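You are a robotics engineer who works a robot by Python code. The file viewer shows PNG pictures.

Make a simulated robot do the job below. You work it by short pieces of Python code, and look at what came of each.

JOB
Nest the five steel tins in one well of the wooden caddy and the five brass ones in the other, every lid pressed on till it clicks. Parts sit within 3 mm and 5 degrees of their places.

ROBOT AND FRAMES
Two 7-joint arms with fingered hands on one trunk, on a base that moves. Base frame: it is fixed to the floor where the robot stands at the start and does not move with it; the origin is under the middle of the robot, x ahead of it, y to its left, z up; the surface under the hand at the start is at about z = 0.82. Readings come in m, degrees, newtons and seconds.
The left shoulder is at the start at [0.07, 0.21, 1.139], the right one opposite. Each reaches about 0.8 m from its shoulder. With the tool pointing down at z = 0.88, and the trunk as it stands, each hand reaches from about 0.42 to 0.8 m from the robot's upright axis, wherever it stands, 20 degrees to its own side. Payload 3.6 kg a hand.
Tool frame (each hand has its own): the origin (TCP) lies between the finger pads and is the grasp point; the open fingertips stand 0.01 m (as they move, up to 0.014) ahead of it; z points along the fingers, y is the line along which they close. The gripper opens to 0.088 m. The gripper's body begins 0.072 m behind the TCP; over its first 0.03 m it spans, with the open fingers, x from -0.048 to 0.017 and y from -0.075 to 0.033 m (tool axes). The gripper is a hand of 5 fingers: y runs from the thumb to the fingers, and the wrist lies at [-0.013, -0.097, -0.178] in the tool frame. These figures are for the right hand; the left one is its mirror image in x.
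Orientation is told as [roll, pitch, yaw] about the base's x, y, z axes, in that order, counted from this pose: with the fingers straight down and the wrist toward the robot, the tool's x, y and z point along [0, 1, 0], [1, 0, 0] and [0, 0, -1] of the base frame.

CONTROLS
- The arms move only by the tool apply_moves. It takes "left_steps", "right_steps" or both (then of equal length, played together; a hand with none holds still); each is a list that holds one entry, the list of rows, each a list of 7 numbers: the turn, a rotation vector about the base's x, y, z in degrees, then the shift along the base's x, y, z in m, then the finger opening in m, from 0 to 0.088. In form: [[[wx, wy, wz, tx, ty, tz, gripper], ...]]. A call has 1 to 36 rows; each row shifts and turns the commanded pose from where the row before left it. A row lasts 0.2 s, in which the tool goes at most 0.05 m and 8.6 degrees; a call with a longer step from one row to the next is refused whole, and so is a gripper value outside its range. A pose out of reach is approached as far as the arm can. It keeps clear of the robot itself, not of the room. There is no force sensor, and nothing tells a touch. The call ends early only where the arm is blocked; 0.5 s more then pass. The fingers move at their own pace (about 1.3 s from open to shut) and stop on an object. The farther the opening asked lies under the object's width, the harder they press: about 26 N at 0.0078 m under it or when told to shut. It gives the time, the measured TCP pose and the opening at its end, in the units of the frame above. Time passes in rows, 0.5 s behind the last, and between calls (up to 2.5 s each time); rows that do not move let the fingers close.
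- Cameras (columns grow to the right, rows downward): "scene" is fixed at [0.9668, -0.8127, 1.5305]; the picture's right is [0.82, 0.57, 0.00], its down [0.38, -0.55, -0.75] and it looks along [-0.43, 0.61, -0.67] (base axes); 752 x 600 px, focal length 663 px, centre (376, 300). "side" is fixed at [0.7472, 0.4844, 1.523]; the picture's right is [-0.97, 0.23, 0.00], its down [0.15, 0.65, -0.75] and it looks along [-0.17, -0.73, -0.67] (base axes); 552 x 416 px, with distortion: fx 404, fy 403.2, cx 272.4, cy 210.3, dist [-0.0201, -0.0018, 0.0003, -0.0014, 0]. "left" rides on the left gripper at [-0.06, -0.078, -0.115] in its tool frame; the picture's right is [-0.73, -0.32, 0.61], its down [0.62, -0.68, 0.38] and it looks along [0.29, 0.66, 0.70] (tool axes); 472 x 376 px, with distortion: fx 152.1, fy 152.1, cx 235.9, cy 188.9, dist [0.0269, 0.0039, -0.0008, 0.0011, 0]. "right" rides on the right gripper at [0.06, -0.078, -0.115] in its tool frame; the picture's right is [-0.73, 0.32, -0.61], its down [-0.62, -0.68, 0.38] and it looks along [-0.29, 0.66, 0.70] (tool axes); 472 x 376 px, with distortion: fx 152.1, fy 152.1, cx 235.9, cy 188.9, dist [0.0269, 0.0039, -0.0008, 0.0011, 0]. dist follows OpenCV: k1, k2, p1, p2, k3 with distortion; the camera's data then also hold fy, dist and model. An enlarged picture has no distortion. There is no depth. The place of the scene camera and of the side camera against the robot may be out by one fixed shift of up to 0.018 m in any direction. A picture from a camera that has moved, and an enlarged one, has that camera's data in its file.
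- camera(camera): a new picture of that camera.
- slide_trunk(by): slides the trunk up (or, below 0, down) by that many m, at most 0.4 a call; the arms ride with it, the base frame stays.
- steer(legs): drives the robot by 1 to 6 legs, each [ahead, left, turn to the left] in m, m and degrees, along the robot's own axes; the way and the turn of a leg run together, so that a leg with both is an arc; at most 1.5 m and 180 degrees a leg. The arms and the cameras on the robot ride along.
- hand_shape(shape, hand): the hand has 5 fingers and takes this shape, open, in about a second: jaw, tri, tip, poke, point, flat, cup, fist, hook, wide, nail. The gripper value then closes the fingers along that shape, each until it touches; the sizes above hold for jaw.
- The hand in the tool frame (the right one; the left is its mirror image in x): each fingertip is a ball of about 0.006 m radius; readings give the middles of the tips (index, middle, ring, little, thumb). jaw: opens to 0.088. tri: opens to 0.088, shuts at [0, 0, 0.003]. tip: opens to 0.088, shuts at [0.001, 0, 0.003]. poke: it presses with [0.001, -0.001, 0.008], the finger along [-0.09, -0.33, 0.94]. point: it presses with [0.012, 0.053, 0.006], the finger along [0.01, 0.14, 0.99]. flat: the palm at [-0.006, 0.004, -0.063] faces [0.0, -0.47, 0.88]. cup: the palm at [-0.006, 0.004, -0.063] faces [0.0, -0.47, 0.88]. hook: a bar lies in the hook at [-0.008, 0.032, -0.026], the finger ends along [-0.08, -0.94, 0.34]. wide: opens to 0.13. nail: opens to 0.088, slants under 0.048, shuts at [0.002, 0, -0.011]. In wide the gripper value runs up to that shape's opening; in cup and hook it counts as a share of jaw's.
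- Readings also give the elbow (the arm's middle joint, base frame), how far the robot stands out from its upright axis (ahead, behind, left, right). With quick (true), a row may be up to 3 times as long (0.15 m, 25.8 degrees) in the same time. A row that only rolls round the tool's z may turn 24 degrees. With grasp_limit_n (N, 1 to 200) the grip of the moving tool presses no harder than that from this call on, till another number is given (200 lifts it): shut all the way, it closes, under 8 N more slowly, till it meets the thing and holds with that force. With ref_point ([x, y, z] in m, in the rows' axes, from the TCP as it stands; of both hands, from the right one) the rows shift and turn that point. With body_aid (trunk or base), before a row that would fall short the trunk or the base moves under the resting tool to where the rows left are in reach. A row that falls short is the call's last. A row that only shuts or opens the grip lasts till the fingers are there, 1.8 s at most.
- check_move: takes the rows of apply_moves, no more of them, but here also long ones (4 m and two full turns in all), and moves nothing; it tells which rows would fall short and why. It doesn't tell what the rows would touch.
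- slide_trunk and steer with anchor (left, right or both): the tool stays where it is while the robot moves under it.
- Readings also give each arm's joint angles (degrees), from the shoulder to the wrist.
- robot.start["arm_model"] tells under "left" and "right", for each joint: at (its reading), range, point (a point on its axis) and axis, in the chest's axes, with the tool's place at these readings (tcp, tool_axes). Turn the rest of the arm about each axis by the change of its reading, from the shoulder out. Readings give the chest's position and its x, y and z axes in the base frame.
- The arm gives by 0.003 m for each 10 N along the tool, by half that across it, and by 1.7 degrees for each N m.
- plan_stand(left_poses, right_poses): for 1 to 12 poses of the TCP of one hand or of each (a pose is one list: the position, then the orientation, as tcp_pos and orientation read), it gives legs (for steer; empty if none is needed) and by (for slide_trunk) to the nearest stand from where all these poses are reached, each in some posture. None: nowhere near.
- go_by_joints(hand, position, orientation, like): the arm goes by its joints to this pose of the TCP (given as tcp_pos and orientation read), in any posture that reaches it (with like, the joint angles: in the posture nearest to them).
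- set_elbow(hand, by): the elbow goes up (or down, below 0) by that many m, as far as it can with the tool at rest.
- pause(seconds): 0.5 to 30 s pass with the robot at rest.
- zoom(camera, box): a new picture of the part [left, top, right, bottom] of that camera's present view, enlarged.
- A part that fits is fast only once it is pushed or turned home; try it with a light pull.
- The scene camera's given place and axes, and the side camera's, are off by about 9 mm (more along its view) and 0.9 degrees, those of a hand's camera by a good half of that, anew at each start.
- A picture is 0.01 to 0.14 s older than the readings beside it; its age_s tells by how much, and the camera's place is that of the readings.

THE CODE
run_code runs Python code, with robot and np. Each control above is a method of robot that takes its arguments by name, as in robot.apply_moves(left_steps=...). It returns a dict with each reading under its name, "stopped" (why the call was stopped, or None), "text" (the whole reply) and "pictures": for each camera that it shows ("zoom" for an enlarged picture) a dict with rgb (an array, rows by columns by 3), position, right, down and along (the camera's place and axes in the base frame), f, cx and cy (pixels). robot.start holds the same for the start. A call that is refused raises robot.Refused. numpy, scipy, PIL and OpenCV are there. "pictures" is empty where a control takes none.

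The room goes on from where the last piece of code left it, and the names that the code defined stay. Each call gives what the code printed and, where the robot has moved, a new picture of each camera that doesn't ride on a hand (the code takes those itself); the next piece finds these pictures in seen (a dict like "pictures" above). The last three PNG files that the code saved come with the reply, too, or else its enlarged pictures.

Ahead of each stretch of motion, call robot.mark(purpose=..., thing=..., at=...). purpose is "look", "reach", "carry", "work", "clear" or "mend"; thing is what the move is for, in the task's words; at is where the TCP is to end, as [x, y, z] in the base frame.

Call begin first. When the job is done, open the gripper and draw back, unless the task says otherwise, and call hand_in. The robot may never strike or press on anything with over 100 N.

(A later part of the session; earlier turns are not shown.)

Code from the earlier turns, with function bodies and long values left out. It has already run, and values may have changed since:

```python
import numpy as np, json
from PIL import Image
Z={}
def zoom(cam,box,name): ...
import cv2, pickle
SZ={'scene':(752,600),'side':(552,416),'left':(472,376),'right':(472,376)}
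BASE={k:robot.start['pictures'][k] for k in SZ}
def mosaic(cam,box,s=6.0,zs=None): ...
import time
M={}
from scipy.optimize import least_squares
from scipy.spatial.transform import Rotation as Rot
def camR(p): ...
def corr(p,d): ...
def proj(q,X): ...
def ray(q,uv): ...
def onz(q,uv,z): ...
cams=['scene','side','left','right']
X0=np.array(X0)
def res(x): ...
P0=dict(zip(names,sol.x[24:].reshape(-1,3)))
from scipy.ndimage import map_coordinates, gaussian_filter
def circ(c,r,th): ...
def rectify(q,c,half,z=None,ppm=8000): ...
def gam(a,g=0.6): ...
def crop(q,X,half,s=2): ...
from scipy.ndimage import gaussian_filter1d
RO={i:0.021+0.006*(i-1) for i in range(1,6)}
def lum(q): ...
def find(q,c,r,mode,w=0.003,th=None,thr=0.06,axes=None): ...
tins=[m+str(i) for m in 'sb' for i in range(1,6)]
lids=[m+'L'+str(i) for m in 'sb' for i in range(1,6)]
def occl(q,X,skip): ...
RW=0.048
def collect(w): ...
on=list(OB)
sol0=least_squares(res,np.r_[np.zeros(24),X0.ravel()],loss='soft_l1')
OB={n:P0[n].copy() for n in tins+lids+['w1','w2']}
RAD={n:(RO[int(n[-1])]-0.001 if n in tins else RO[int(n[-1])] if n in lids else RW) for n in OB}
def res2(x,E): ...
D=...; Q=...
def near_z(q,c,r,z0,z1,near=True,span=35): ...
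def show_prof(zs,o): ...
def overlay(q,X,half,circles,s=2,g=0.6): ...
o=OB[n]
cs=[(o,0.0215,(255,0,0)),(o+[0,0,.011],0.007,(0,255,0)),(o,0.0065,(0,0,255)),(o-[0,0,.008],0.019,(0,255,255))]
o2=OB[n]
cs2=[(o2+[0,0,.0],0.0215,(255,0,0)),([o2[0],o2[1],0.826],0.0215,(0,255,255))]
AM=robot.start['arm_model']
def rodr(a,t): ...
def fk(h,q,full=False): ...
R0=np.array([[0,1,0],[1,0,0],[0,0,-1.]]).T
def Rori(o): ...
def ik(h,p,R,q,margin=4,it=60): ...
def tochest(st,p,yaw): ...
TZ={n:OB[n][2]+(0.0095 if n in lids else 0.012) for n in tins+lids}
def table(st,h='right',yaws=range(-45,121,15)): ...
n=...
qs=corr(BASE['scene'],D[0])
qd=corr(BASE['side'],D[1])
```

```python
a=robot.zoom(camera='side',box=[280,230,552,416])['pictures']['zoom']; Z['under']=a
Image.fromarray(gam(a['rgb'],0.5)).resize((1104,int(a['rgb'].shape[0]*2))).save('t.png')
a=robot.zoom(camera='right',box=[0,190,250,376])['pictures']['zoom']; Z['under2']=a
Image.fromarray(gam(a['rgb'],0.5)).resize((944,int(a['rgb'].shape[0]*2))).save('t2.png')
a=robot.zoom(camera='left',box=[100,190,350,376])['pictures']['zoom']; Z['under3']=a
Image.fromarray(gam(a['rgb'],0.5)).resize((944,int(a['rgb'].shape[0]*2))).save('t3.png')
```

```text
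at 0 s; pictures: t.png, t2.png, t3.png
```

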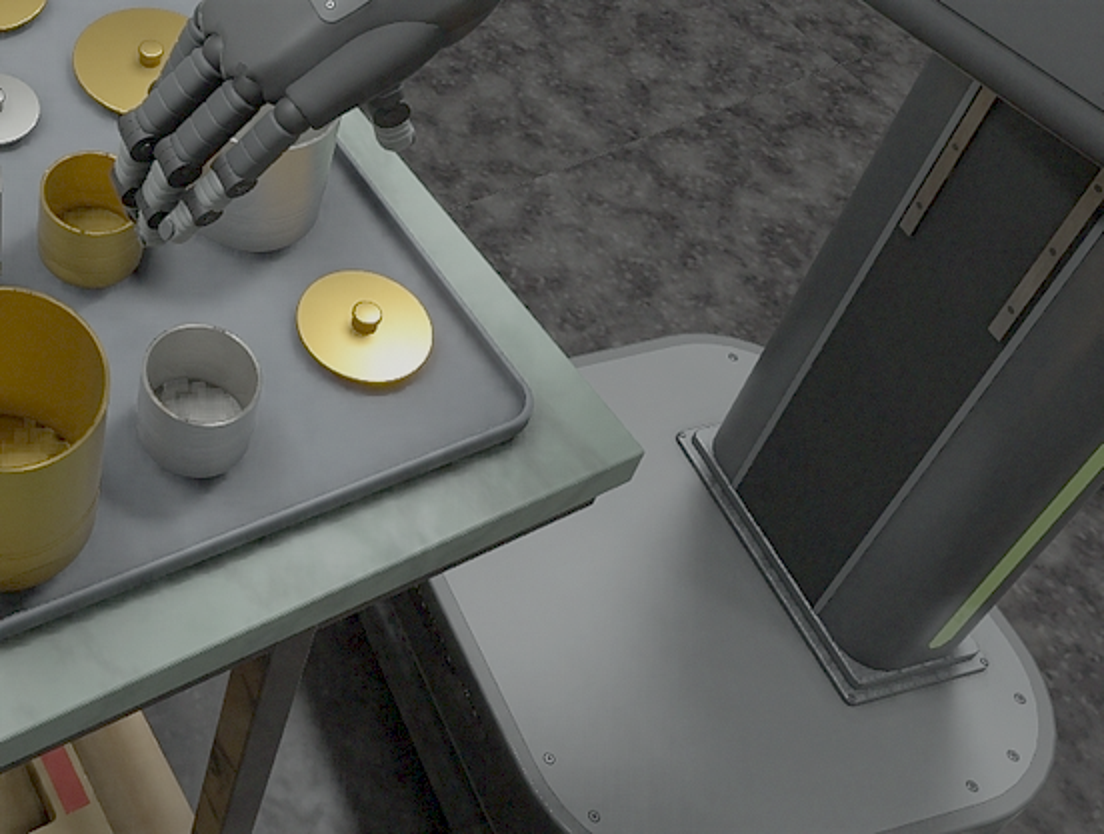

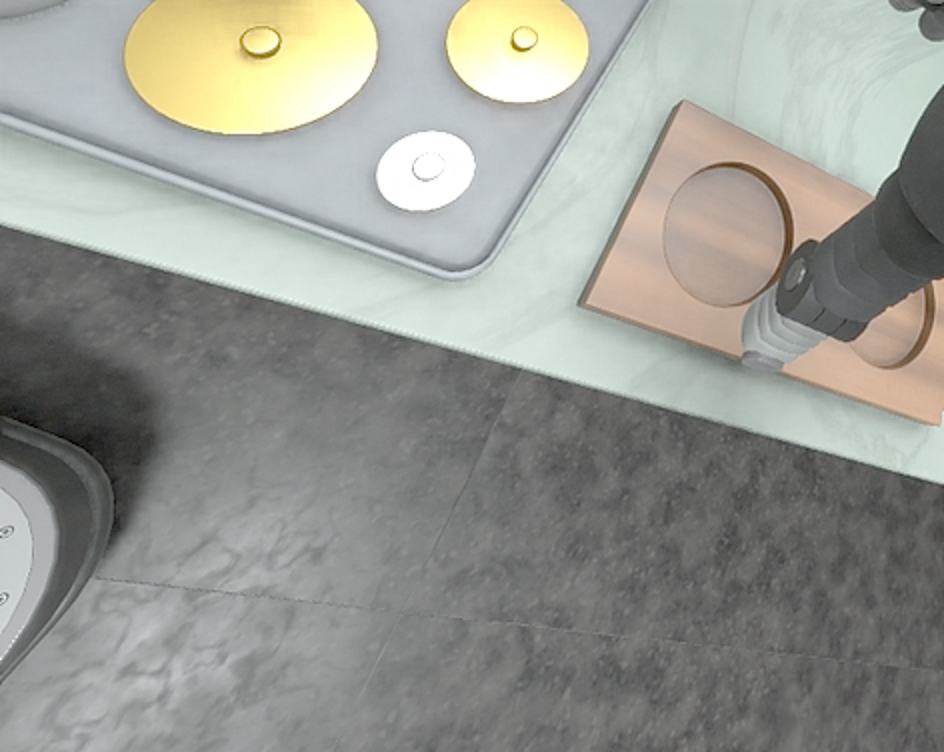

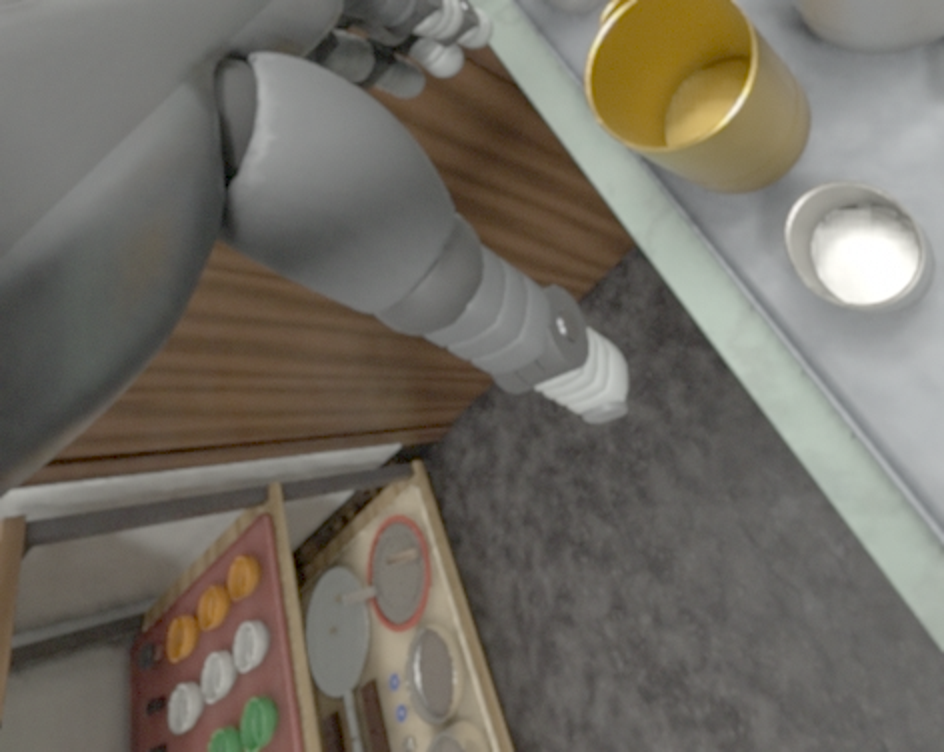

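```python
qu=corr(Z['under'],D[1])
for uv in [(232,675),(190,830),(268,660),(226,830),(315,632),(258,830)]:
    print(uv,[onz(qu,np.array(uv)/2,z)[:2] for z in (0.7,0.5,0.3,0.15,0.0)])
print('base edge',[onz(qu,np.array(uv)/2,0.2)[:2] for uv in [(440,580),(500,740),(560,825),(570,360),(700,335),(1055,720)]])
print('skirt',[onz(qu,np.array(uv)/2,0.05)[:2] for uv in [(360,615),(460,830)]])
print('corner',onz(qu,np.array((643,452))/2,0.823))
qr=corr(Z['under2'],D[3])
print('skirt r',[onz(qr,np.array(uv)/2,0.05)[:2] for uv in [(0,418),(85,452),(114,505),(95,580),(0,680)]])
# plan_stand for all poses
def yawfor(n,sh=(0.23,-0.12)):
    return float(np.degrees(np.arctan2(OB[n][1]-sh[1],OB[n][0]-sh[0])))
names12=['sL3','s3','b3','sL4','s4','bL5','sL1','bL3','w2','w1','s2','bL1']
print(robot.plan_stand(right_poses=[[float(OB[n][0]),float(OB[n][1]),float(TZ[n]),0,0,20.] for n in names12])['text'])
print(robot.plan_stand(right_poses=[[float(OB[n][0]),float(OB[n][1]),float(TZ[n]),0,0,20.] for n in ['sL3','s3','b3','sL4']])['text'])
```

```text
(232, 675) [array([0.528 , 0.1672]), array([0.4745, 0.0875]), array([0.4211, 0.0077]), array([ 0.381 , -0.0521]), array([ 0.3409, -0.112 ])]
(190, 830) [array([0.5734, 0.232 ]), array([0.5311, 0.1682]), array([0.4888, 0.1045]), array([0.4571, 0.0566]), array([0.4254, 0.0088])]
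(268, 660) [array([0.5074, 0.1643]), array([0.4489, 0.0838]), array([0.3903, 0.0033]), array([ 0.3464, -0.0571]), array([ 0.3025, -0.1174])]
(226, 830) [array([0.5568, 0.236 ]), array([0.5105, 0.1732]), array([0.4641, 0.1104]), array([0.4293, 0.0633]), array([0.3945, 0.0162])]
(315, 632) [array([0.4784, 0.1562]), array([0.4126, 0.0738]), array([ 0.3469, -0.0087]), array([ 0.2976, -0.0706]), array([ 0.2483, -0.1325])]
(258, 830) [array([0.5421, 0.2396]), array([0.4921, 0.1777]), array([0.4421, 0.1157]), array([0.4046, 0.0693]), array([0.3671, 0.0229])]
base edge [array([ 0.1919, -0.0675]), array([0.2053, 0.0669]), array([0.1906, 0.1358]), array([-0.0289, -0.2426]), array([-0.1666, -0.2389]), array([-0.236 ,  0.1575])]
skirt [array([ 0.2172, -0.1172]), array([0.2121, 0.0788])]
corner [0.331  0.1612 0.823 ]
skirt r [array([ 0.2162, -0.0332]), array([ 0.2154, -0.1175]), array([ 0.1862, -0.1785]), array([ 0.1317, -0.2177]), array([ 0.0532, -0.2159])]
legs: [[0.225, 0.0, 0.0], [0.0, 0.0, 30.0]]
by: 0.2
legs: [[0.225, 0.0, 0.0], [0.0, 0.0, 15.0]]
by: 0.0
at 0 s; pictures: scene, side
```

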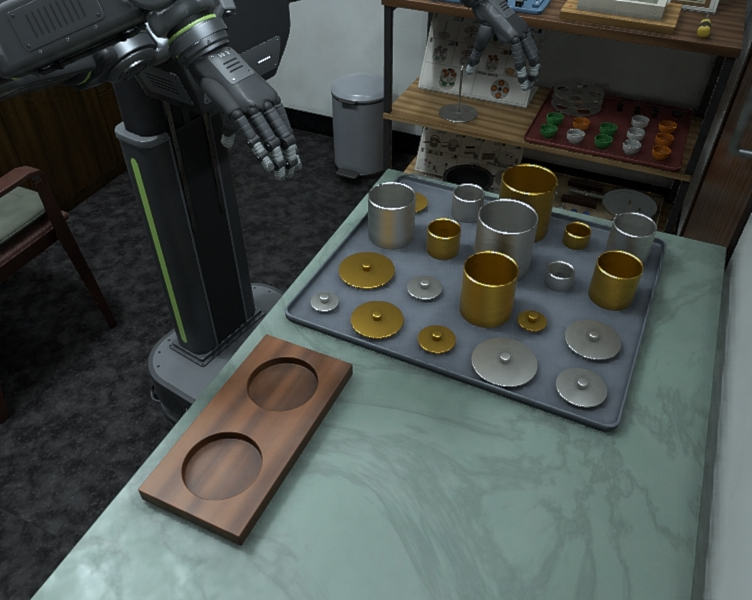

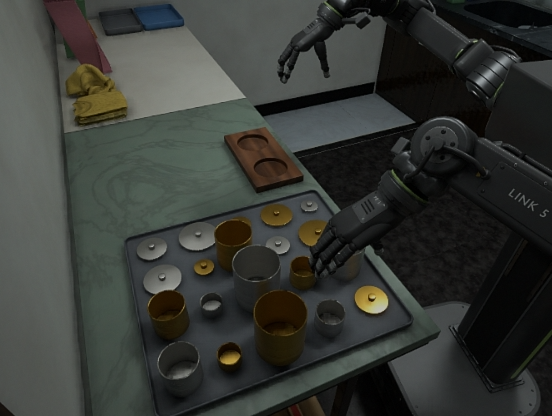

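```python
SEEDS=[AM['right']['q0'],[70,40,-70,100,-80,70,-100],[100,70,-100,110,-90,70,-130],[40,50,-60,110,-60,60,-80],[90,100,-120,120,-90,60,-150]]
def feas(st,p,yaw,h='right'):
    pc,R=tochest(st,p,yaw)
    for s in SEEDS:
        q,e=ik(h,pc,R,s,it=35)
        if e<1e-3: return q
    return None
import warnings; warnings.filterwarnings('ignore')
def table(sts,yaws=range(-30,106,15),ns=None):
    print('stands',sts,'yaws',list(yaws))
    for n in ns or TZ:
        s=''
        for st in sts:
            for y in yaws: s+='#' if feas(st,[OB[n][0],OB[n][1],TZ[n]],y) is not None else '.'
            s+='  |  '
        print('%4s'%n,s)
t0=time.time()
table([(0.16,0.02,25,1.26),(0.16,0.02,25,1.33),(0.16,0.05,15,1.28)])
print(time.time()-t0)
```

```text
stands [(0.16, 0.02, 25, 1.26), (0.16, 0.02, 25, 1.33), (0.16, 0.05, 15, 1.28)] yaws [-30, -15, 0, 15, 30, 45, 60, 75, 90, 105]
  s1 #######...  |  #######...  |  ######....  |  
  s2 #####.####  |  ...#...###  |  ####..###.  |  
  s3 ######....  |  ######....  |  ######....  |  
  s4 ..........  |  .......##.  |  ........#.  |  
  s5 #######...  |  ###.####..  |  #######...  |  
  b1 #######...  |  ########..  |  #######...  |  
  b2 .....###..  |  ......###.  |  .....###..  |  
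  b3 ######....  |  ######....  |  #####.....  |  
  b4 ######....  |  ##.####...  |  ######....  |  
  b5 ########..  |  ########..  |  ########..  |  
 sL1 ......###.  |  ..........  |  ......###.  |  
 sL2 ....###...  |  ....####..  |  ....###...  |  
 sL3 ####......  |  ######....  |  ####......  |  
 sL4 #####.....  |  #######...  |  ####......  |  
 sL5 #####.....  |  #.#####...  |  #####.....  |  
 bL1 ######....  |  ##.#####..  |  ######....  |  
 bL2 #..#.###..  |  ...####...  |  #..###....  |  
 bL3 ........##  |  ........##  |  .......###  |  
 bL4 .....#####  |  ...#####..  |  ...##.....  |  
 bL5 ........#.  |  ......###.  |  ....####..  |  
  w1 #########.  |  .########.  |  #########.  |  
  w2 #######...  |  #######...  |  #######...  |  
43.429006576538086
at 0 s; pictures: none, as the robot has not moved
```

```python
robot.mark(purpose='reach',thing='knob of the smallest steel lid',at=[0.473,-0.234,0.845])
r=robot.hand_shape(shape='tri',hand='right')
print(r['text'])
LAST=r
def fz(cam,X,half):
    """zoom of a fixed camera about point X, half-width in m"""
    i=cams.index(cam); q=corr(BASE[cam],D[i]); W,H=SZ[cam]
    u,v=proj(q,X); dep=(np.array(X)-q['C'])@q['R'][2]; hw=max(W/12,half/dep*q['f']); hh=hw*H/W
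    u=min(max(u,hw),W-hw); v=min(max(v,hh),H-hh)
    p=robot.zoom(camera=cam,box=[int(round(u-hw)),int(round(v-hh)),int(round(u+hw)),int(round(v+hh))])['pictures']['zoom']
    return corr(p,D[i])
a=fz('scene',np.array(r['right_tcp_pos'])+[0,0,.05],0.12); b=fz('side',np.array(r['right_tcp_pos'])+[0,0,.05],0.12)
Image.fromarray(gam(a['rgb'],0.6)).save('t.png'); Image.fromarray(gam(b['rgb'],0.6)).resize((828,624),Image.LANCZOS).save('t2.png')
c=robot.zoom(camera='right',box=[170,130,340,290])['pictures']['zoom']
Image.fromarray(gam(c['rgb'],0.6)).resize((c['rgb'].shape[1]*2,c['rgb'].shape[0]*2),Image.LANCZOS).save('t3.png')
```

```text
time: 0.9
left_tcp_pos: [0.5493, 0.1375, 1.0716]
left_orientation: [0.0, 0.2, 0.0]
left_width: 0.0877
left_shape: jaw
left_fingertips: [[-0.0042, 0.0497, 0.002], [0.0095, 0.0504, 0.0028], [0.0232, 0.0499, 0.0], [0.0353, 0.048, -0.0153], [-0.0001, -0.05, 0.0007]]
left_joint angles: [106.5, 43.5, -90.2, 107.4, 71.3, -81.1, 65.5]
left_elbow: [0.3038, 0.3988, 1.2069]
right_tcp_pos: [0.4713, -0.3319, 1.1337]
right_orientation: [0.0, 0.0, -0.1]
right_width: 0.0862
right_shape: tri
right_fingertips: [[0.0066, 0.0489, 0.0014], [-0.0069, 0.0494, 0.0034], [-0.0207, -0.0064, -0.0415], [-0.0315, -0.0065, -0.0459], [-0.0002, -0.0501, 0.0012]]
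right_joint angles: [133.1, 75.7, -105.0, 114.4, -92.4, 81.0, -141.3]
right_elbow: [0.15, -0.5025, 1.2049]
trunk travel left (down, up): [-0.675, 0.265]
robot x, y, heading: [-0.0006, 0.0024, -0.1]
stands out: [0.614, 0.267, 0.462, 0.569]
chest position: [0.0036, -0.0011, 1.1401]
chest axes: [[1.0, 0.0, -0.0025], [0.0, 1.0, 0.0007], [0.0025, -0.0007, 1.0]]
at 1 s; pictures: scene, side, t.png, t2.png, t3.png
```

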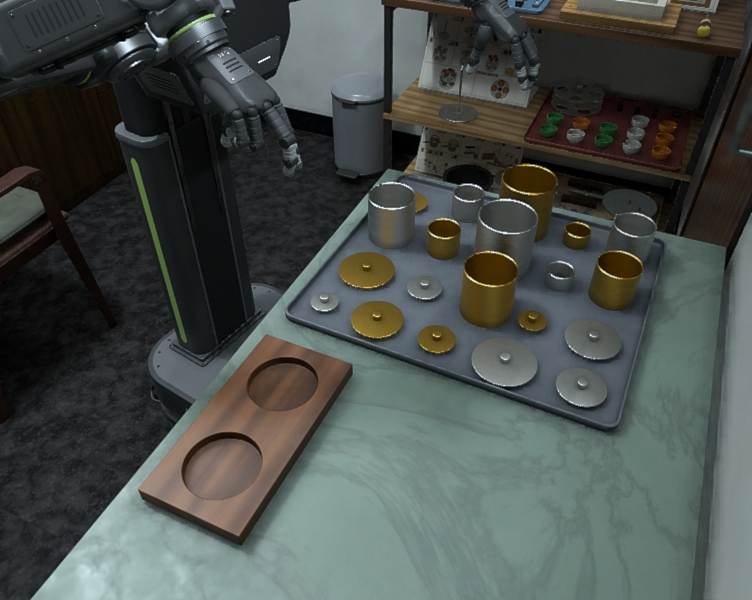

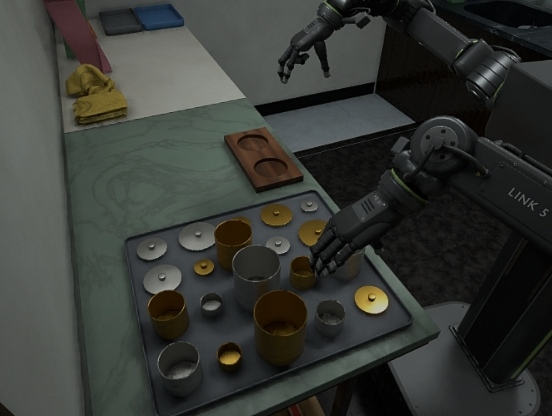

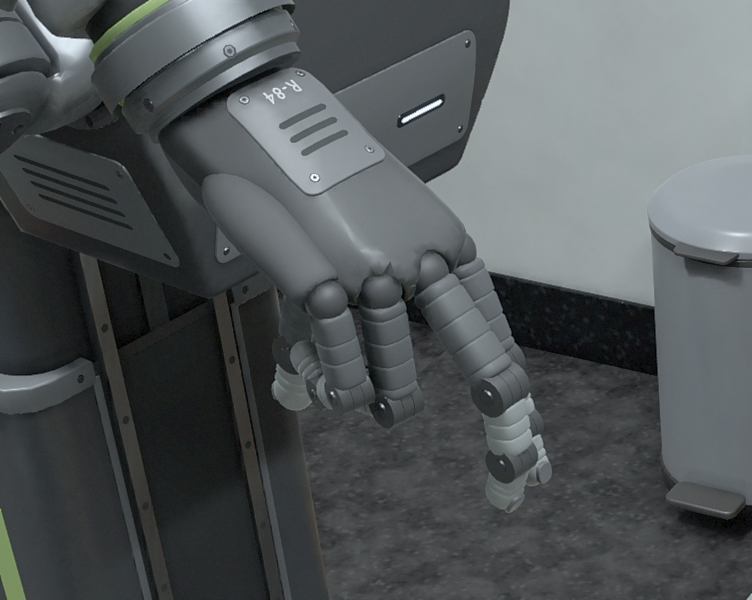

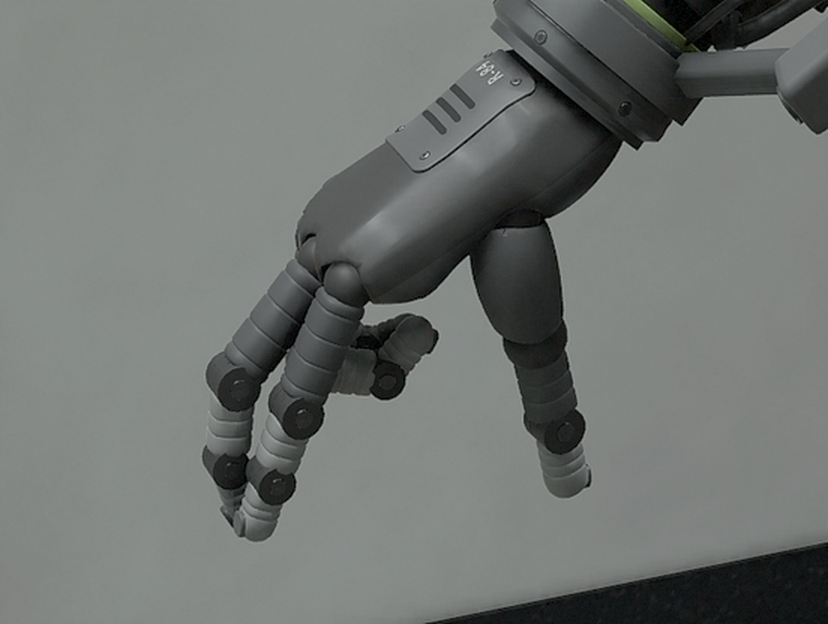

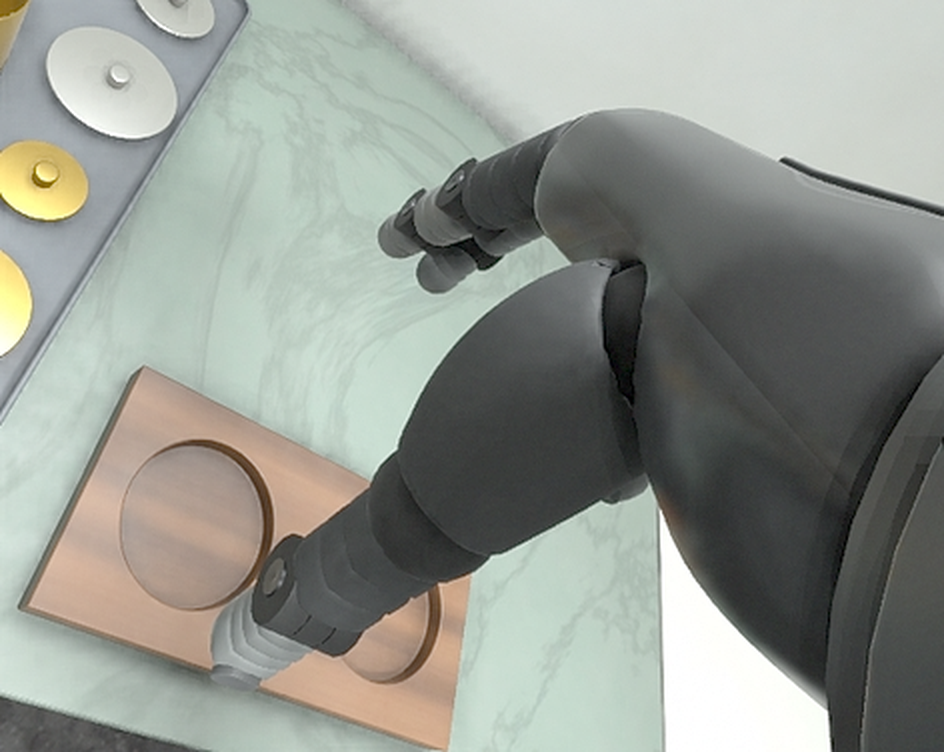

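```python
def pose(r,h='right'): return np.array(r[h+'_tcp_pos']),Rori(r[h+'_orientation'])
def tipsW(r,h='right'):
    p,R=pose(r,h); return p+np.array(r[h+'_fingertips'])@R.T
def drawtips(q,T,s=2,g=0.6,rad=0.006):
    im=np.array(Image.fromarray(gam(q['rgb'],g)).resize((int(q['rgb'].shape[1]*s),int(q['rgb'].shape[0]*s)),Image.BICUBIC))
    for X in T:
        u,v=proj(q,X)*s; rr=rad*q['f']*s/np.linalg.norm(X-q['C'])
        cv2.circle(im,(int(u*8),int(v*8)),int(rr*8),(255,0,0),1,cv2.LINE_AA,3)
    return im
T=tipsW(LAST); T+=0.5*(np.array(robot.start['right_tcp_pos'])-LAST['right_tcp_pos'])
a=fz('scene',T[[0,4]].mean(0),0.075); b=fz('side',T[[0,4]].mean(0),0.075)
A=drawtips(a,T,1); B=drawtips(b,T,752/552)
TL=tipsW(LAST,'left')
a2=fz('scene',TL[[0,4]].mean(0),0.075); b2=fz('side',TL[[0,4]].mean(0),0.075)
A2=drawtips(a2,TL,1); B2=drawtips(b2,TL,752/552)
def tile(ims,nc=2):
    h=max(i.shape[0] for i in ims); w=max(i.shape[1] for i in ims); nr=(len(ims)+nc-1)//nc
    o=np.zeros((h*nr,w*nc,3),np.uint8)
    for k,i in enumerate(ims): o[k//nc*h:k//nc*h+i.shape[0],k%nc*w:k%nc*w+i.shape[1]]=i
    return o
Image.fromarray(tile([A,B,A2,B2])).save('t.png')
```

```text
at 1 s; pictures: t.png
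```

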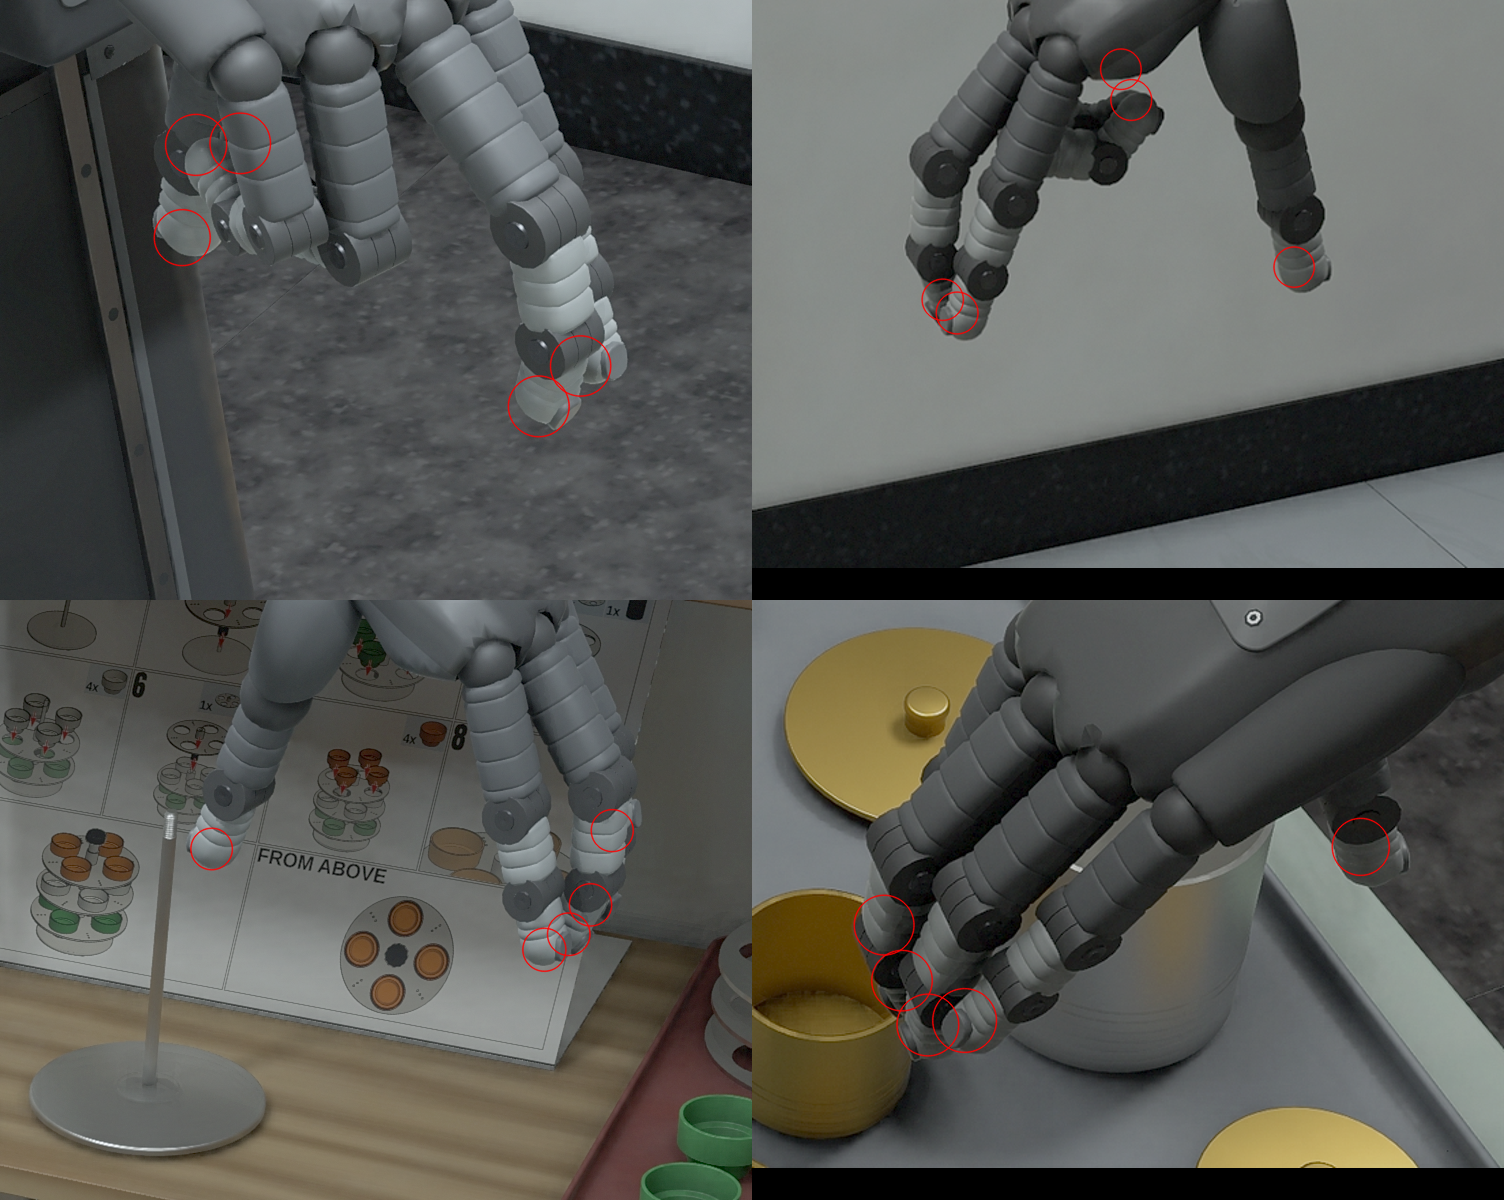

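```python
m=AM['right']
_,Rz0,ptsz,axz=fk('right',np.zeros(7),True); pz0=fk('right',np.zeros(7))[0]
print(ptsz,axz)
S=m['P'][1].copy()
Wt=np.array(m['tool_axes'])@(m['P'][5]-np.array(m['tcp'])); print('wrist in tool',Wt)
Wz=ptsz[5]; Ez=ptsz[3]
q4s=np.linspace(2,144,143); W4=np.array([Ez+rodr(axz[3],np.radians(t))@(Wz-Ez) for t in q4s]); d4=np.linalg.norm(W4-S,axis=1)
print(d4[[0,10,20,30,100,130,142]])
def dec(Rs,ax):
    # R = R(a1,t1) R(a2,t2) R(a3,t3), a1 ~ +-a3 not required, a2 normal to both ; two solutions
    a1,a2,a3=ax; out=[]
    v=Rs@a3
    # a1.(R2 a3) = a1.v
    A=a1@a3; B=a1@np.cross(a2,a3); ph=np.arctan2(B,A); c=np.clip((v@a1)/np.hypot(A,B),-1,1)
    for sg in (1,-1):
        t2=ph+sg*np.arccos(c)
        u=np.cos(t2)[:,None]*a3+np.sin(t2)[:,None]*np.cross(a2,a3)
        t1=np.arctan2(np.cross(u,v)@a1,(u*v).sum(1)-(u@a1)*(v@a1))
        R12=(Rot.from_rotvec(t1[:,None]*a1)*Rot.from_rotvec(t2[:,None]*a2)).as_matrix()
        R3=np.transpose(R12,(0,2,1))@Rs; w=R3@a2
        t3=np.arctan2(np.cross(a2,w)@a3,w@a2)
        out.append((np.degrees(np.stack([t1,t2,t3],1))+180)%360-180)
    return out
PS=np.radians(np.arange(0,360,5))
def ikall(p,R):
    W=p+R@Wt; d=np.linalg.norm(W-S)
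    i0=d4.argmax()
    if d>d4[i0] or d<d4[-1]: return None
    q4=np.interp(-d,-d4[i0:],q4s[i0:]); R4=rodr(axz[3],np.radians(q4)); w0=Ez+R4@(Wz-Ez)-S
    u=(W-S)/d; w0/=np.linalg.norm(w0); ax=np.cross(w0,u); Ra=rodr(ax/np.linalg.norm(ax),np.arccos(np.clip(w0@u,-1,1)))
    Rs=Rot.from_rotvec(PS[:,None]*u).as_matrix()@Ra
    Rw=np.transpose(Rs@R4,(0,2,1))@R@Rz0.T
    el=S+Rs@(Ez-S)
    qs=[np.c_[a,np.full(len(PS),q4),b] for a in dec(Rs,axz[:3]) for b in dec(Rw,axz[4:])]
    qs=np.concatenate(qs); el=np.tile(el,(4,1))
    mg=np.minimum(qs-m['rg'][:,0],m['rg'][:,1]-qs); mg[:,3]=np.minimum(qs[:,3]-20,144-qs[:,3])
    return qs,mg.min(1),el
p,R=fk('right',m['q0']); qs,mg,el=ikall(p,R); print(qs[mg>-1],el[mg>-1])
```

```text
[[ 0.0671 -0.1416  0.0004]
 [ 0.0671 -0.2095  0.0004]
 [ 0.0674 -0.2096 -0.0917]
 [ 0.0971 -0.2097 -0.3063]
 [ 0.0682 -0.2098 -0.3996]
 [ 0.0688 -0.2099 -0.5976]
 [ 0.069  -0.2099 -0.6526]] [[ 0.     -1.      0.0007]
 [-1.      0.     -0.0026]
 [ 0.0026 -0.0007 -1.    ]
 [ 0.     -1.      0.0006]
 [ 0.0027 -0.0006 -1.    ]
 [ 0.0001 -1.      0.0005]
 [ 0.0027 -0.0006 -1.    ]]
wrist in tool [-0.0126 -0.0969 -0.1778]
[0.5991 0.601  0.5983 0.591  0.4218 0.2968 0.2407]
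[[   1.196   146.7672   -3.6313  114.4466  -48.1861   33.0028 -160.8755]
 [   1.3938  142.6643   -0.8919  114.4466  -54.6211   36.363  -156.1648]
 [   1.342   138.5585    1.9948  114.4466  -60.1285   39.9829 -152.4166]
 [   0.9917  134.4603    5.0898  114.4466  -64.8998   43.7951 -149.4467]
 [   0.2722  130.383     8.4751  114.4466  -69.0942   47.7503 -147.1036]
 [  -0.9192  126.3438   12.2637  114.4466  -72.8389   51.8119 -145.2685]
 [  -2.7343  122.3672   16.6169  114.4466  -76.2344   55.9527 -143.8502]
 [  -5.4005  118.4885   21.7711  114.4466  -79.3602   60.1518 -142.7797]
 [  -9.2629  114.7631   28.0798  114.4466  -82.2798   64.393  -142.005 ]
 [ -14.8409  111.2802   36.0704  114.4466  -85.0449   68.6629 -141.4876]
 [ -22.8702  108.1873   46.4862  114.4466  -87.6987   72.9504 -141.1992]
 [ -34.181   105.7236   60.1647  114.4466  -90.2779   77.2458 -141.1202]
 [ -49.0349  104.2247   77.3746  114.4466  -92.8152   81.5404 -141.2376]
 [   1.196   146.7672   -3.6313  114.4466  131.8057  -32.999    19.1357]
 [   1.3938  142.6643   -0.8919  114.4466  125.3717  -36.3592   23.8458]
 [   1.342   138.5585    1.9948  114.4466  119.8651  -39.9791   27.5934]
 [   0.9917  134.4603    5.0898  114.4466  115.0946  -43.7913   30.5629]
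 [   0.2722  130.383     8.4751  114.4466  110.901   -47.7465   32.9056]
 [  -0.9192  126.3438   12.2637  114.4466  107.1569  -51.8081   34.7404]
 [  -2.7343  122.3672   16.6169  114.4466  103.762   -55.9489   36.1584]
 [  -5.4005  118.4885   21.7711  114.4466  100.6368  -60.148    37.2288]
 [  -9.2629  114.7631   28.0798  114.4466   97.7177  -64.3892   38.0033]
 [ -14.8409  111.2802   36.0704  114.4466   94.953   -68.6591   38.5207]
 [ -22.8702  108.1873   46.4862  114.4466   92.2997  -72.9466   38.8089]
 [ -34.181   105.7236   60.1647  114.4466   89.7209  -77.242    38.8879]
 [ -49.0349  104.2247   77.3746  114.4466   87.1841  -81.5366   38.7705]
 [ 155.9182  -21.701   131.9914  114.4466   74.0514   53.2526  102.6748]
 [ 159.0682  -18.8493  135.9374  114.4466   70.4398   49.1605  104.3546]
 [ 161.957   -15.8066  139.6522  114.4466   66.4164   45.1645  106.5077]
 [ 164.5985  -12.5965  143.1544  114.4466   61.864    41.2974  109.2425]
 [ 167.0076   -9.24    146.4649  114.4466   56.6352   37.6036  112.6985]
 [ 165.1619   68.7238 -143.9326  114.4466  -85.0449   68.6629 -141.4876]
 [ 157.1331   71.8166 -133.5173  114.4466  -87.6987   72.9504 -141.1992]
 [ 145.8229   74.2804 -119.8394  114.4466  -90.2779   77.2458 -141.1202]
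 [ 130.9695   75.7793 -102.6299  114.4466  -92.8152   81.5404 -141.2376]
 [ 155.9182  -21.701   131.9914  114.4466 -105.9525  -53.2488  -77.3164]
 [ 159.0682  -18.8493  135.9374  114.4466 -109.5648  -49.1567  -75.6363]
 [ 161.957   -15.8066  139.6522  114.4466 -113.5889  -45.1607  -73.4829]
 [ 164.5985  -12.5965  143.1544  114.4466 -118.142   -41.2936  -70.7477]
 [ 167.0076   -9.24    146.4649  114.4466 -123.3717  -37.5998  -67.2911]
 [ 165.1619   68.7238 -143.9326  114.4466   94.953   -68.6591   38.5207]
 [ 157.1331   71.8166 -133.5173  114.4466   92.2997  -72.9466   38.8089]
 [ 145.8229   74.2804 -119.8394  114.4466   89.7209  -77.242    38.8879]
 [ 130.9695   75.7793 -102.6299  114.4466   87.1841  -81.5366   38.7705]] [[ 0.0902 -0.379   0.2569]
 [ 0.0897 -0.3958  0.2451]
 [ 0.0902 -0.4117  0.2321]
 [ 0.0918 -0.4266  0.218 ]
 [ 0.0944 -0.4403  0.203 ]
 [ 0.0981 -0.4529  0.1872]
 [ 0.1027 -0.4641  0.1706]
 [ 0.1083 -0.474   0.1535]
 [ 0.1148 -0.4823  0.1359]
 [ 0.1222 -0.4891  0.118 ]
 [ 0.1304 -0.4944  0.0999]
 [ 0.1393 -0.498   0.0817]
 [ 0.1489 -0.4999  0.0637]
 [ 0.0902 -0.379   0.2569]
 [ 0.0897 -0.3958  0.2451]
 [ 0.0902 -0.4117  0.2321]
 [ 0.0918 -0.4266  0.218 ]
 [ 0.0944 -0.4403  0.203 ]
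 [ 0.0981 -0.4529  0.1872]
 [ 0.1027 -0.4641  0.1706]
 [ 0.1083 -0.474   0.1535]
 [ 0.1148 -0.4823  0.1359]
 [ 0.1222 -0.4891  0.118 ]
 [ 0.1304 -0.4944  0.0999]
 [ 0.1393 -0.498   0.0817]
 [ 0.1489 -0.4999  0.0637]
 [ 0.2039 -0.1159  0.2604]
 [ 0.1921 -0.1293  0.2707]
 [ 0.1806 -0.1438  0.2795]
 [ 0.1694 -0.1594  0.2869]
 [ 0.1587 -0.1759  0.2929]
 [ 0.1222 -0.4891  0.118 ]
 [ 0.1304 -0.4944  0.0999]
 [ 0.1393 -0.498   0.0817]
 [ 0.1489 -0.4999  0.0637]
 [ 0.2039 -0.1159  0.2604]
 [ 0.1921 -0.1293  0.2707]
 [ 0.1806 -0.1438  0.2795]
 [ 0.1694 -0.1594  0.2869]
 [ 0.1587 -0.1759  0.2929]
 [ 0.1222 -0.4891  0.118 ]
 [ 0.1304 -0.4944  0.0999]
 [ 0.1393 -0.498   0.0817]
 [ 0.1489 -0.4999  0.0637]]
at 1 s; pictures: none, as the robot has not moved
```

```python
def best(st,p,yaw):
    pc,R=tochest(st,p,yaw); o=ikall(pc,R)
    if o is None: return -99,None,None
    qs,mg,el=o; ok=(qs[:,0]>-20)&(qs[:,2]<30)&(qs[:,5]>-5)&(qs[:,1]>5)&(qs[:,4]<60)
    mg=np.where(ok,mg,-99); i=mg.argmax(); return mg[i],qs[i],el[i]
def handpts(op=0.03):
    t=op/2+0.006
    ch=[[(0.010,0.022,-0.064,.009),(0.009,0.024+op*.35,-0.033,.009),(0.008,0.016+op*.45,-0.012,.008),(0.007,t,0.003,.0065)],
        [(-0.008,0.026,-0.072,.009),(-0.008,0.036+op*.3,-0.036,.009),(-0.007,0.02+op*.45,-0.012,.008),(-0.007,t,0.003,.0065)],
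        [(-0.024,0.024,-0.066,.009),(-0.022,0.027,-0.028,.009),(-0.021,0.003,-0.027,.008),(-0.021,-0.006,-0.0415,.0065)],
        [(-0.039,0.018,-0.066,.009),(-0.036,0.02,-0.034,.008),(-0.033,0.0,-0.033,.007),(-0.0315,-0.0065,-0.046,.0065)],
        [(0.003,-0.040,-0.090,.013),(0.003,-0.036-op*.1,-0.066,.014),(0.002,-0.032-op*.2,-0.045,.010),(0.001,-0.022-op*.35,-0.017,.009),(0,-t,0.003,.007)]]
    for x in (-0.034,-0.015,0.003):
        ch.append([(x,0.012,-0.075,.014),(x,-0.03,-0.10,.016),(x,-0.06,-0.125,.022)])
    ch.append([(0.06,-0.078,-0.125,.022),(0.05,-0.09,-0.14,.022)])
    ch.append([(-0.013,-0.06,-0.135,.042),(-0.013,-0.097,-0.178,.045)])
    out=[]
    for c in ch:
        c=np.array(c)
        for a,b in zip(c[:-1],c[1:]): out+=list(np.linspace(a,b,7))
    return np.array(out)
def clear(p,yaw,present,op=0.03):
    H=handpts(op); X=np.array(p)+H[:,:3]@Rori([0,0,yaw]).T; best_=(1,None)
    for n in present:
        dr=np.linalg.norm(X[:,:2]-OB[n][:2],axis=1)-(RO[int(n[-1])]+0.0005); dz=X[:,2]-OB[n][2]
        d=(np.hypot(np.maximum(dr,0),np.maximum(dz,0))+np.minimum(np.maximum(dr,dz),0)-H[:,3]).min()
        if d<best_[0]: best_=(d,n)
    return best_
def oplist(order):
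    pres=set(tins); ops=[]
    for mi in order:
        mt,i=mi[0],int(mi[1]); L=mt+'L%d'%i; nx=mt+str(i+1)
        ops.append(('pick '+L,np.r_[OB[L][:2],0.845],set(pres)))
        pres.discard(mi)
        ops.append(('lid  '+mi,np.r_[OB[mi][:2],OB[mi][2]+0.012],set(pres)))
        if i<5: ops.append(('into '+nx,np.r_[OB[nx][:2],OB[mi][2]+0.014],set(pres)-{nx}))
        else:
            w='w2' if not any(o[0].startswith('well') for o in ops) else 'w1'
            ops.append(('well '+w,np.r_[OB[w][:2],0.945],set(pres)))
    return ops
YW=list(range(-30,121,10))
order=['s1','s2','s3','s4','s5','b1','b2','b3','b4','b5']
OPS=oplist(order)
CL=np.array([[clear(p,y,pr)[0] for y in YW] for _,p,pr in OPS])
print('          ',' '.join('%3d'%y for y in YW))
for o,c in zip(OPS,CL): print('%10s'%o[0],' '.join('%3d'%min(99,x*1000) for x in c))
```

```text
-30 -20 -10   0  10  20  30  40  50  60  70  80  90 100 110 120
  pick sL1  75  84  97  99  99  99  99  99  99  99  99  99  99  99  99  99
   lid  s1  10   7   2   0  -2  -1  -1   1   4   4   3   3   5   9  10  12
   into s2  15  12  10   5   2   1   2   6  10   6   4   5   7  12  16  18
  pick sL2  21  18  15  10   7   7   9  13  15  11   9  10  13  17  18  20
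   lid  s2  15  12  10   5   2   1   2   6  10   7   5   6   9  14  16  18
   into s3  41  40  41  43  43  43  45  46  49  49  45  42  40  39  40  42
  pick sL3  72  73  72  64  59  58  62  69  80  93  99  99  99  99  99  99
   lid  s3  52  52  52  54  54  54  55  57  58  54  51  48  46  46  47  49
   into s4  49  48  47  48  47  46  47  48  49  51  54  57  60  63  65  61
  pick sL4  46  52  50  50  51  51  46  42  40  37  34  30  26  23  23  25
   lid  s4  59  58  58  58  59  58  58  58  59  61  63  66  69  72  73  70
   into s5  43  47  48  49  51  53  49  44  40  37  34  33  31  29  28  29
  pick sL5  21  24  29  34  37  40  47  55  51  47  42  37  32  29  27  22
   lid  s5  51  54  56  60  60  56  52  48  45  42  40  39  39  37  36  37
   well w2  99  99  99  99  99  99  99  99  99  99  99  99  99  99  99  99
  pick bL1  -1  -8 -13 -16 -18 -18 -16 -13  -7  -1   5  12  19  17  13   9
   lid  b1  12   7   2   0  -2  -1   0   4   9  15  22  28  35  33  29  25
   into b2  63  63  66  69  70  68  66  62  57  55  54  56  59  62  59  58
  pick bL2  43  48  44  40  35  30  25  21  19  15  11   8   9  11  16  15
   lid  b2  64  64  66  70  71  68  66  62  57  55  54  56  59  62  60  59
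   into b3  97  99  94  87  84  85  89  96  99  99  99  97  99  99  99  99
  pick bL3  99  99  99  99  99  99  99  99  99  99  99  99  99  99  99  99
   lid  b3  99  99  99  99  98  98  99  99  99  99  99  99  99  99  99  99
   into b4  99  99  99  99  99  99  99  99  99  99  99  99  99  99  99  99
  pick bL4  99  96  91  87  84  81  76  73  72  72  74  78  77  75  74  76
   lid  b4  99  99  99  99  99  99  99  99  99  99  99  99  99  99  99  99
   into b5  99  99  99  99  99  99  99  99  99  99  99  99  99  99  99  99
  pick bL5  99  99  99  99  99  99  99  99  99  99  99  99  99  99  99  99
   lid  b5  99  99  99  99  99  99  99  99  99  99  99  99  99  99  99  99
   well w1  99  99  99  99  99  99  99  99  99  99  99  99  99  99  99  99
at 1 s; pictures: none, as the robot has not moved
```

```python
def score(st,lift=0.0,show=False):
    out=[]
    for (nm,p,pr),c in zip(OPS,CL):
        ms=[best(st,p+[0,0,lift],y)[0] if cc>0.006 else -99 for y,cc in zip(YW,c)]
        if show: print('%10s'%nm,' '.join('%3d'%x if x>-50 else '  .' for x in ms))
        out.append(max(ms))
    return np.array(out)
key=[i for i,o in enumerate(OPS) if o[0] in ('pick sL1','lid  s1','into s2','into s3','pick sL3','into s4','pick bL1','into b2','into b3','pick bL3','pick bL5','well w2')]
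def score2(st):
    worst=99;wn=None
    for i in key:
        nm,p,pr=OPS[i]
        s=max(best(st,p,y)[0] for y,cc in list(zip(YW,CL[i]))[::1] if cc>0.006 and y%20==0)
        if s<worst: worst,wn=s,nm
        if worst<0: break
    return worst,wn
t0=time.time(); R_=[]
for hd in (10,25,40):
  for by in (-0.1,-0.03,0.04):
    for nc in (0.13,0.17):
      bx=(nc-0.171*by)/0.985
      for cz in (1.27,1.33,1.38):
        R_.append((*score2((bx,by,hd,cz)),round(bx,3),by,hd,cz))
R_.sort(key=lambda r:-r[0])
for r in R_[:15]: print(r)
print(time.time()-t0)
```

```text
(np.float64(19.980650561473354), 'pick sL3', 0.125, 0.04, 25, 1.33)
(np.float64(18.226091183817545), 'into s4', 0.178, -0.03, 25, 1.33)
(np.float64(17.487560110096297), 'into s4', 0.166, 0.04, 25, 1.33)
(np.float64(16.904803098856775), 'well w2', 0.149, -0.1, 40, 1.33)
(np.float64(16.609584483077043), 'into s4', 0.166, 0.04, 10, 1.27)
(np.float64(16.41804910911624), 'into s3', 0.178, -0.03, 25, 1.38)
(np.float64(15.15544663451297), 'into s4', 0.137, -0.03, 25, 1.27)
(np.float64(14.752626521008267), 'into s4', 0.125, 0.04, 25, 1.27)
(np.float64(14.155062203740158), 'into s4', 0.19, -0.1, 40, 1.33)
(np.float64(14.153024840094645), 'well w2', 0.166, 0.04, 25, 1.38)
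(np.float64(13.2961791876171), 'into s4', 0.19, -0.1, 25, 1.27)
(np.float64(12.467899220733898), 'well w2', 0.125, 0.04, 40, 1.38)
(np.float64(12.370705776747258), 'well w2', 0.19, -0.1, 40, 1.38)
(np.float64(12.153694322846157), 'into s3', 0.137, -0.03, 25, 1.33)
(np.float64(11.46364231847923), 'well w2', 0.137, -0.03, 40, 1.33)
8.545422077178955
at 1 s; pictures: none, as the robot has not moved
```

```python
ST=(0.14,0.02,25,1.33)
print('          ',' '.join('%3d'%y for y in YW))
score(ST,show=True)
print('lifted')
score(ST,lift=0.13,show=True);
```

```text
-30 -20 -10   0  10  20  30  40  50  60  70  80  90 100 110 120
  pick sL1 -19   . -27 -16 -14 -13 -11  -9  -7  -7  -6  -5  -5  40  42  43
   lid  s1  16  20   .   .   .   .   .   .   .   .   .   .   .  27  17   1
   into s2  -2   1   3   .   .   .   . -10  -6   3   .   .  21  27  36  43
  pick sL2   3  -1  -9 -21 -23 -22 -11   0  11  11  34  43  47  50  45  39
   lid  s2   0   0   2   .   .   .   .  -8  -4   4   .  18  19  25  34  43
   into s3   .  12  21  26  29  30  29  22  17  14  -5   .   .   .   .   .
  pick sL3  26  28  29  28  25  20  11   .   .   .   .   .   .   .   .   .
   lid  s3   .  18  26  30  32  34  33  25  15  20   9   .   .   .   .   .
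   into s4  -6  -8 -10 -11 -11 -15   . -32 -30  -5   6   8  14  16  19  21
  pick sL4  30  28  26  25  28  34  18  23  14   .   .   .   .   .   .   .
   lid  s4  -6  -7 -10 -12 -11 -15   . -32 -14  -7   5   8  11  14  16  18
   into s5   6   6   9   9   4   1   5  13  21  26  18  26  41  43  38  33
  pick sL5  15   9   3   6  15  26  30  39  46  40  33  24  14   .   .   .
   lid  s5   5   6   8  11   6   4   7  15  23  28  16  24  39  42  37  33
   well w2  16  19  20  24  33  35  30  23  15   8   1  -7   .   .   .   .
  pick bL1   .   .   .   .   .   .   .   .   .   .   .  35  28  18   4   .
   lid  b1  15  18   .   .   .   .   .   .  31  20  27  37  30  21   6   .
   into b2   0   0   0  -1  -7 -15 -11  -1   6  19  21  27  33  39  42  44
  pick bL2   2  -5  -9  -1   2  15  23  28  53  57  58  50  42  36  29  24
   lid  b2   0  -1   0   0  -7 -14 -10   0   6  16  19  25  31  36  39  42
   into b3  23  27  28  27  28  31  36  15  26  25  14   .   .   .   .   .
  pick bL3 -15 -13 -13 -10  -8  -4  -7 -14   . -11  -2  10  19  26  31  34
   lid  b3  22  25  29  28  29  32  37  13  23  29  20   6   .   .   .   .
   into b4  10  10   5   0   1   9  18  24  24  24  39  50  45  37  32  26
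  pick bL4  -9 -26 -17 -14 -12 -11 -10  -9  -7  42  45  48  51  48  41  35
   lid  b4   9  11   6   2   3  10  19  24  20  23  36  48  44  36  31  26
   into b5   7   8   9  11  15  11   7   8  14  23  28  16  24  37  43  37
  pick bL5  -7  -8 -14 -31 -27 -22 -22 -19 -17 -16 -15  29  31  33  35  37
   lid  b5   8   8   9  11  14  13   9  10  15  24  28  15  22  35  42  37
   well w1   4   6  11  14  18  24  34  37  38  39  37  32  27  24  21  17
lifted
  pick sL1   .   .   .   .   .   0   3   5   8  11  13  16  18  20  21  22
   lid  s1  10  12   .   .   .   .   .   .   .   .   .   .   .  33  26  19
   into s2  -1   3   5   .   .   .   .   7   8  13   .   .  17  13  22  31
  pick sL2  -4  -1   0  -4  -4  -6  -3   2  13  16   9  23  26  30  33  28
   lid  s2   2   4   5   .   .   .   .   9  10  11   .  16  17  11  21  30
   into s3  13  16  20  25  29  34  38  29   8  12  28  27  16   .   .   .
  pick sL3  27  31  34  39  35  11  16  32  32  22   8   .   .   .   .   .
   lid  s3  12  15  19  24  28  33  37  29   7  11  26  30  19   0   .   .
   into s4   .   .   .   .   .   .   .   .   .   .   .   .   .   .   1   4
  pick sL4  20  24  29  32  35  37  20  13  26  40  32  22   8   .   .   .
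   lid  s4   .   .   .   .   .   .   .   .   .   .   .   .   .   .   .   2
   into s5   2   3   5   9  14  15  16  17  20  18   4  13  30  34  30  26
  pick sL5  17  19  18  20  26  35  16  14  28  45  41  33  26  19  12   5
   lid  s5   2   3   5   9  14  14  15  16  19  17   2  12  29  33  28  25
   well w2  15  16  18  20  23  25  27  25  16   9   2  -4  -9 -13 -16 -18
  pick bL1   .   .   .   .   .   .   .   .   .   .   .  40  33  27  20  13
   lid  b1  10  12   .   .   .   .   .   .  36  20  11  23  38  36  30  22
   into b2   0  -1  -1  -1   2   0   1   3   5   7  10  12  17  20  23  27
  pick bL2   8   7   5   5   7  13  24  28  33  37  41  45  34  27  20  16
   lid  b2   0  -1  -1  -1   0   .   0   1   3   5   8  10  15  18  22  25
   into b3  16  19  23  27  32  37  36  17   9  21  37  34  25  12   .   .
  pick bL3 -19 -21 -17 -17 -13  -8  -4   .   .  -6   1   2   5   7  10  13
   lid  b3  15  18  22  27  31  36  35  17   7  20  35  33  26  15   .   .
   into b4   2   5  10  16  17  19  21  21   3  12  24  38  32  28  22  17
  pick bL4  -1  -6  -5  -2   2   7  12  15  18  21  24  28  31  33  36  33
   lid  b4   1   4   9  15  16  17  20  20   2  10  23  37  31  24  20  16
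   into b5   6   8  10  12  14  16  21  24  25  28  24   2  13  28  35  31
  pick bL5   .   .   .   .   .   .   .   .   .   2   4   7   9  12  14  16
   lid  b5   7   9  10  12  14  17  21  23  24  27  22   1  12  27  34  30
   well w1   8   8   8   9  10  12  13  15  16  18  20  23  19  16  13  11
at 1 s; pictures: none, as the robot has not moved
```

```python
CMD={'p':0.5*(np.array(robot.start['right_tcp_pos'])+np.array(LAST['right_tcp_pos'])),'yaw':0.0}
def emu(st,wps):
    rows=[]; p=CMD['p'].copy(); y=CMD['yaw']
    for P,Y in wps:
        pc,_=tochest(st,P,Y); pc=pc+[0,0,1.14]; yc=Y-st[2]
        rows.append([0,0,float(yc-y),*map(float,pc-p),0.03]); p=pc; y=yc
    return robot.check_move(right_steps=[rows])
def W(n,z): return np.r_[OB[n][:2],z]
for st in [(0.125,0.03,25,1.33)]:
    r=emu(st,[(W('sL1',0.95),100),(W('sL1',0.845),100),(W('sL1',0.96),100),(W('s1',0.96),100),(W('s1',0.867),100),(W('s1',0.99),100),(W('s2',0.99),110),(W('s2',0.87),110)])
    print(r['text']); print(r.keys())
    r=emu(st,[(W('sL2',0.96),100),(W('sL2',0.845),100),(W('s2',0.96),110),(W('s2',0.885),110),(W('s2',1.0),110),(W('s3',1.0),30),(W('s3',0.887),30),(W('s3',0.96),30),(W('sL3',0.9),10),(W('sL3',0.845),10),(W('s3',0.96),30),(W('s3',0.904),30),(W('s3',1.02),30),(W('s4',1.0),110),(W('s4',0.905),110)])
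    print(r['text'])
```

```text
right hand would fall short: row 1, 2, 3, 4, 5, 6, 7, 8 (row 1: joint 7 at its end (1 is at the shoulder); short by 0.313 m and 51.0 degrees; another posture of the arm reaches the last pose; with body_aid the robot looks for a place from which the rows are in reach)
right fingertips at the last pose, as now bent (base frame): [[0.401, -0.06, 0.679], [0.415, -0.061, 0.678], [0.424, -0.119, 0.723], [0.434, -0.12, 0.728], [0.399, -0.16, 0.68]]
dict_keys(['stopped', 'text', 'right hand would fall short', 'right fingertips at the last pose, as now bent (base frame)', 'pictures'])
right hand would fall short: row 1, 2, 3, 4, 5, 6, 7, 8, 9, 10, 11, 12, 13, 14, 15 (row 1: joint 7 at its end (1 is at the shoulder); short by 0.244 m and 48.0 degrees; another posture of the arm reaches the last pose; with body_aid the robot looks for a place from which the rows are in reach)
right fingertips at the last pose, as now bent (base frame): [[0.276, -0.146, 0.714], [0.29, -0.146, 0.713], [0.299, -0.204, 0.758], [0.309, -0.205, 0.763], [0.274, -0.245, 0.715]]
at 1 s; pictures: scene, side
```

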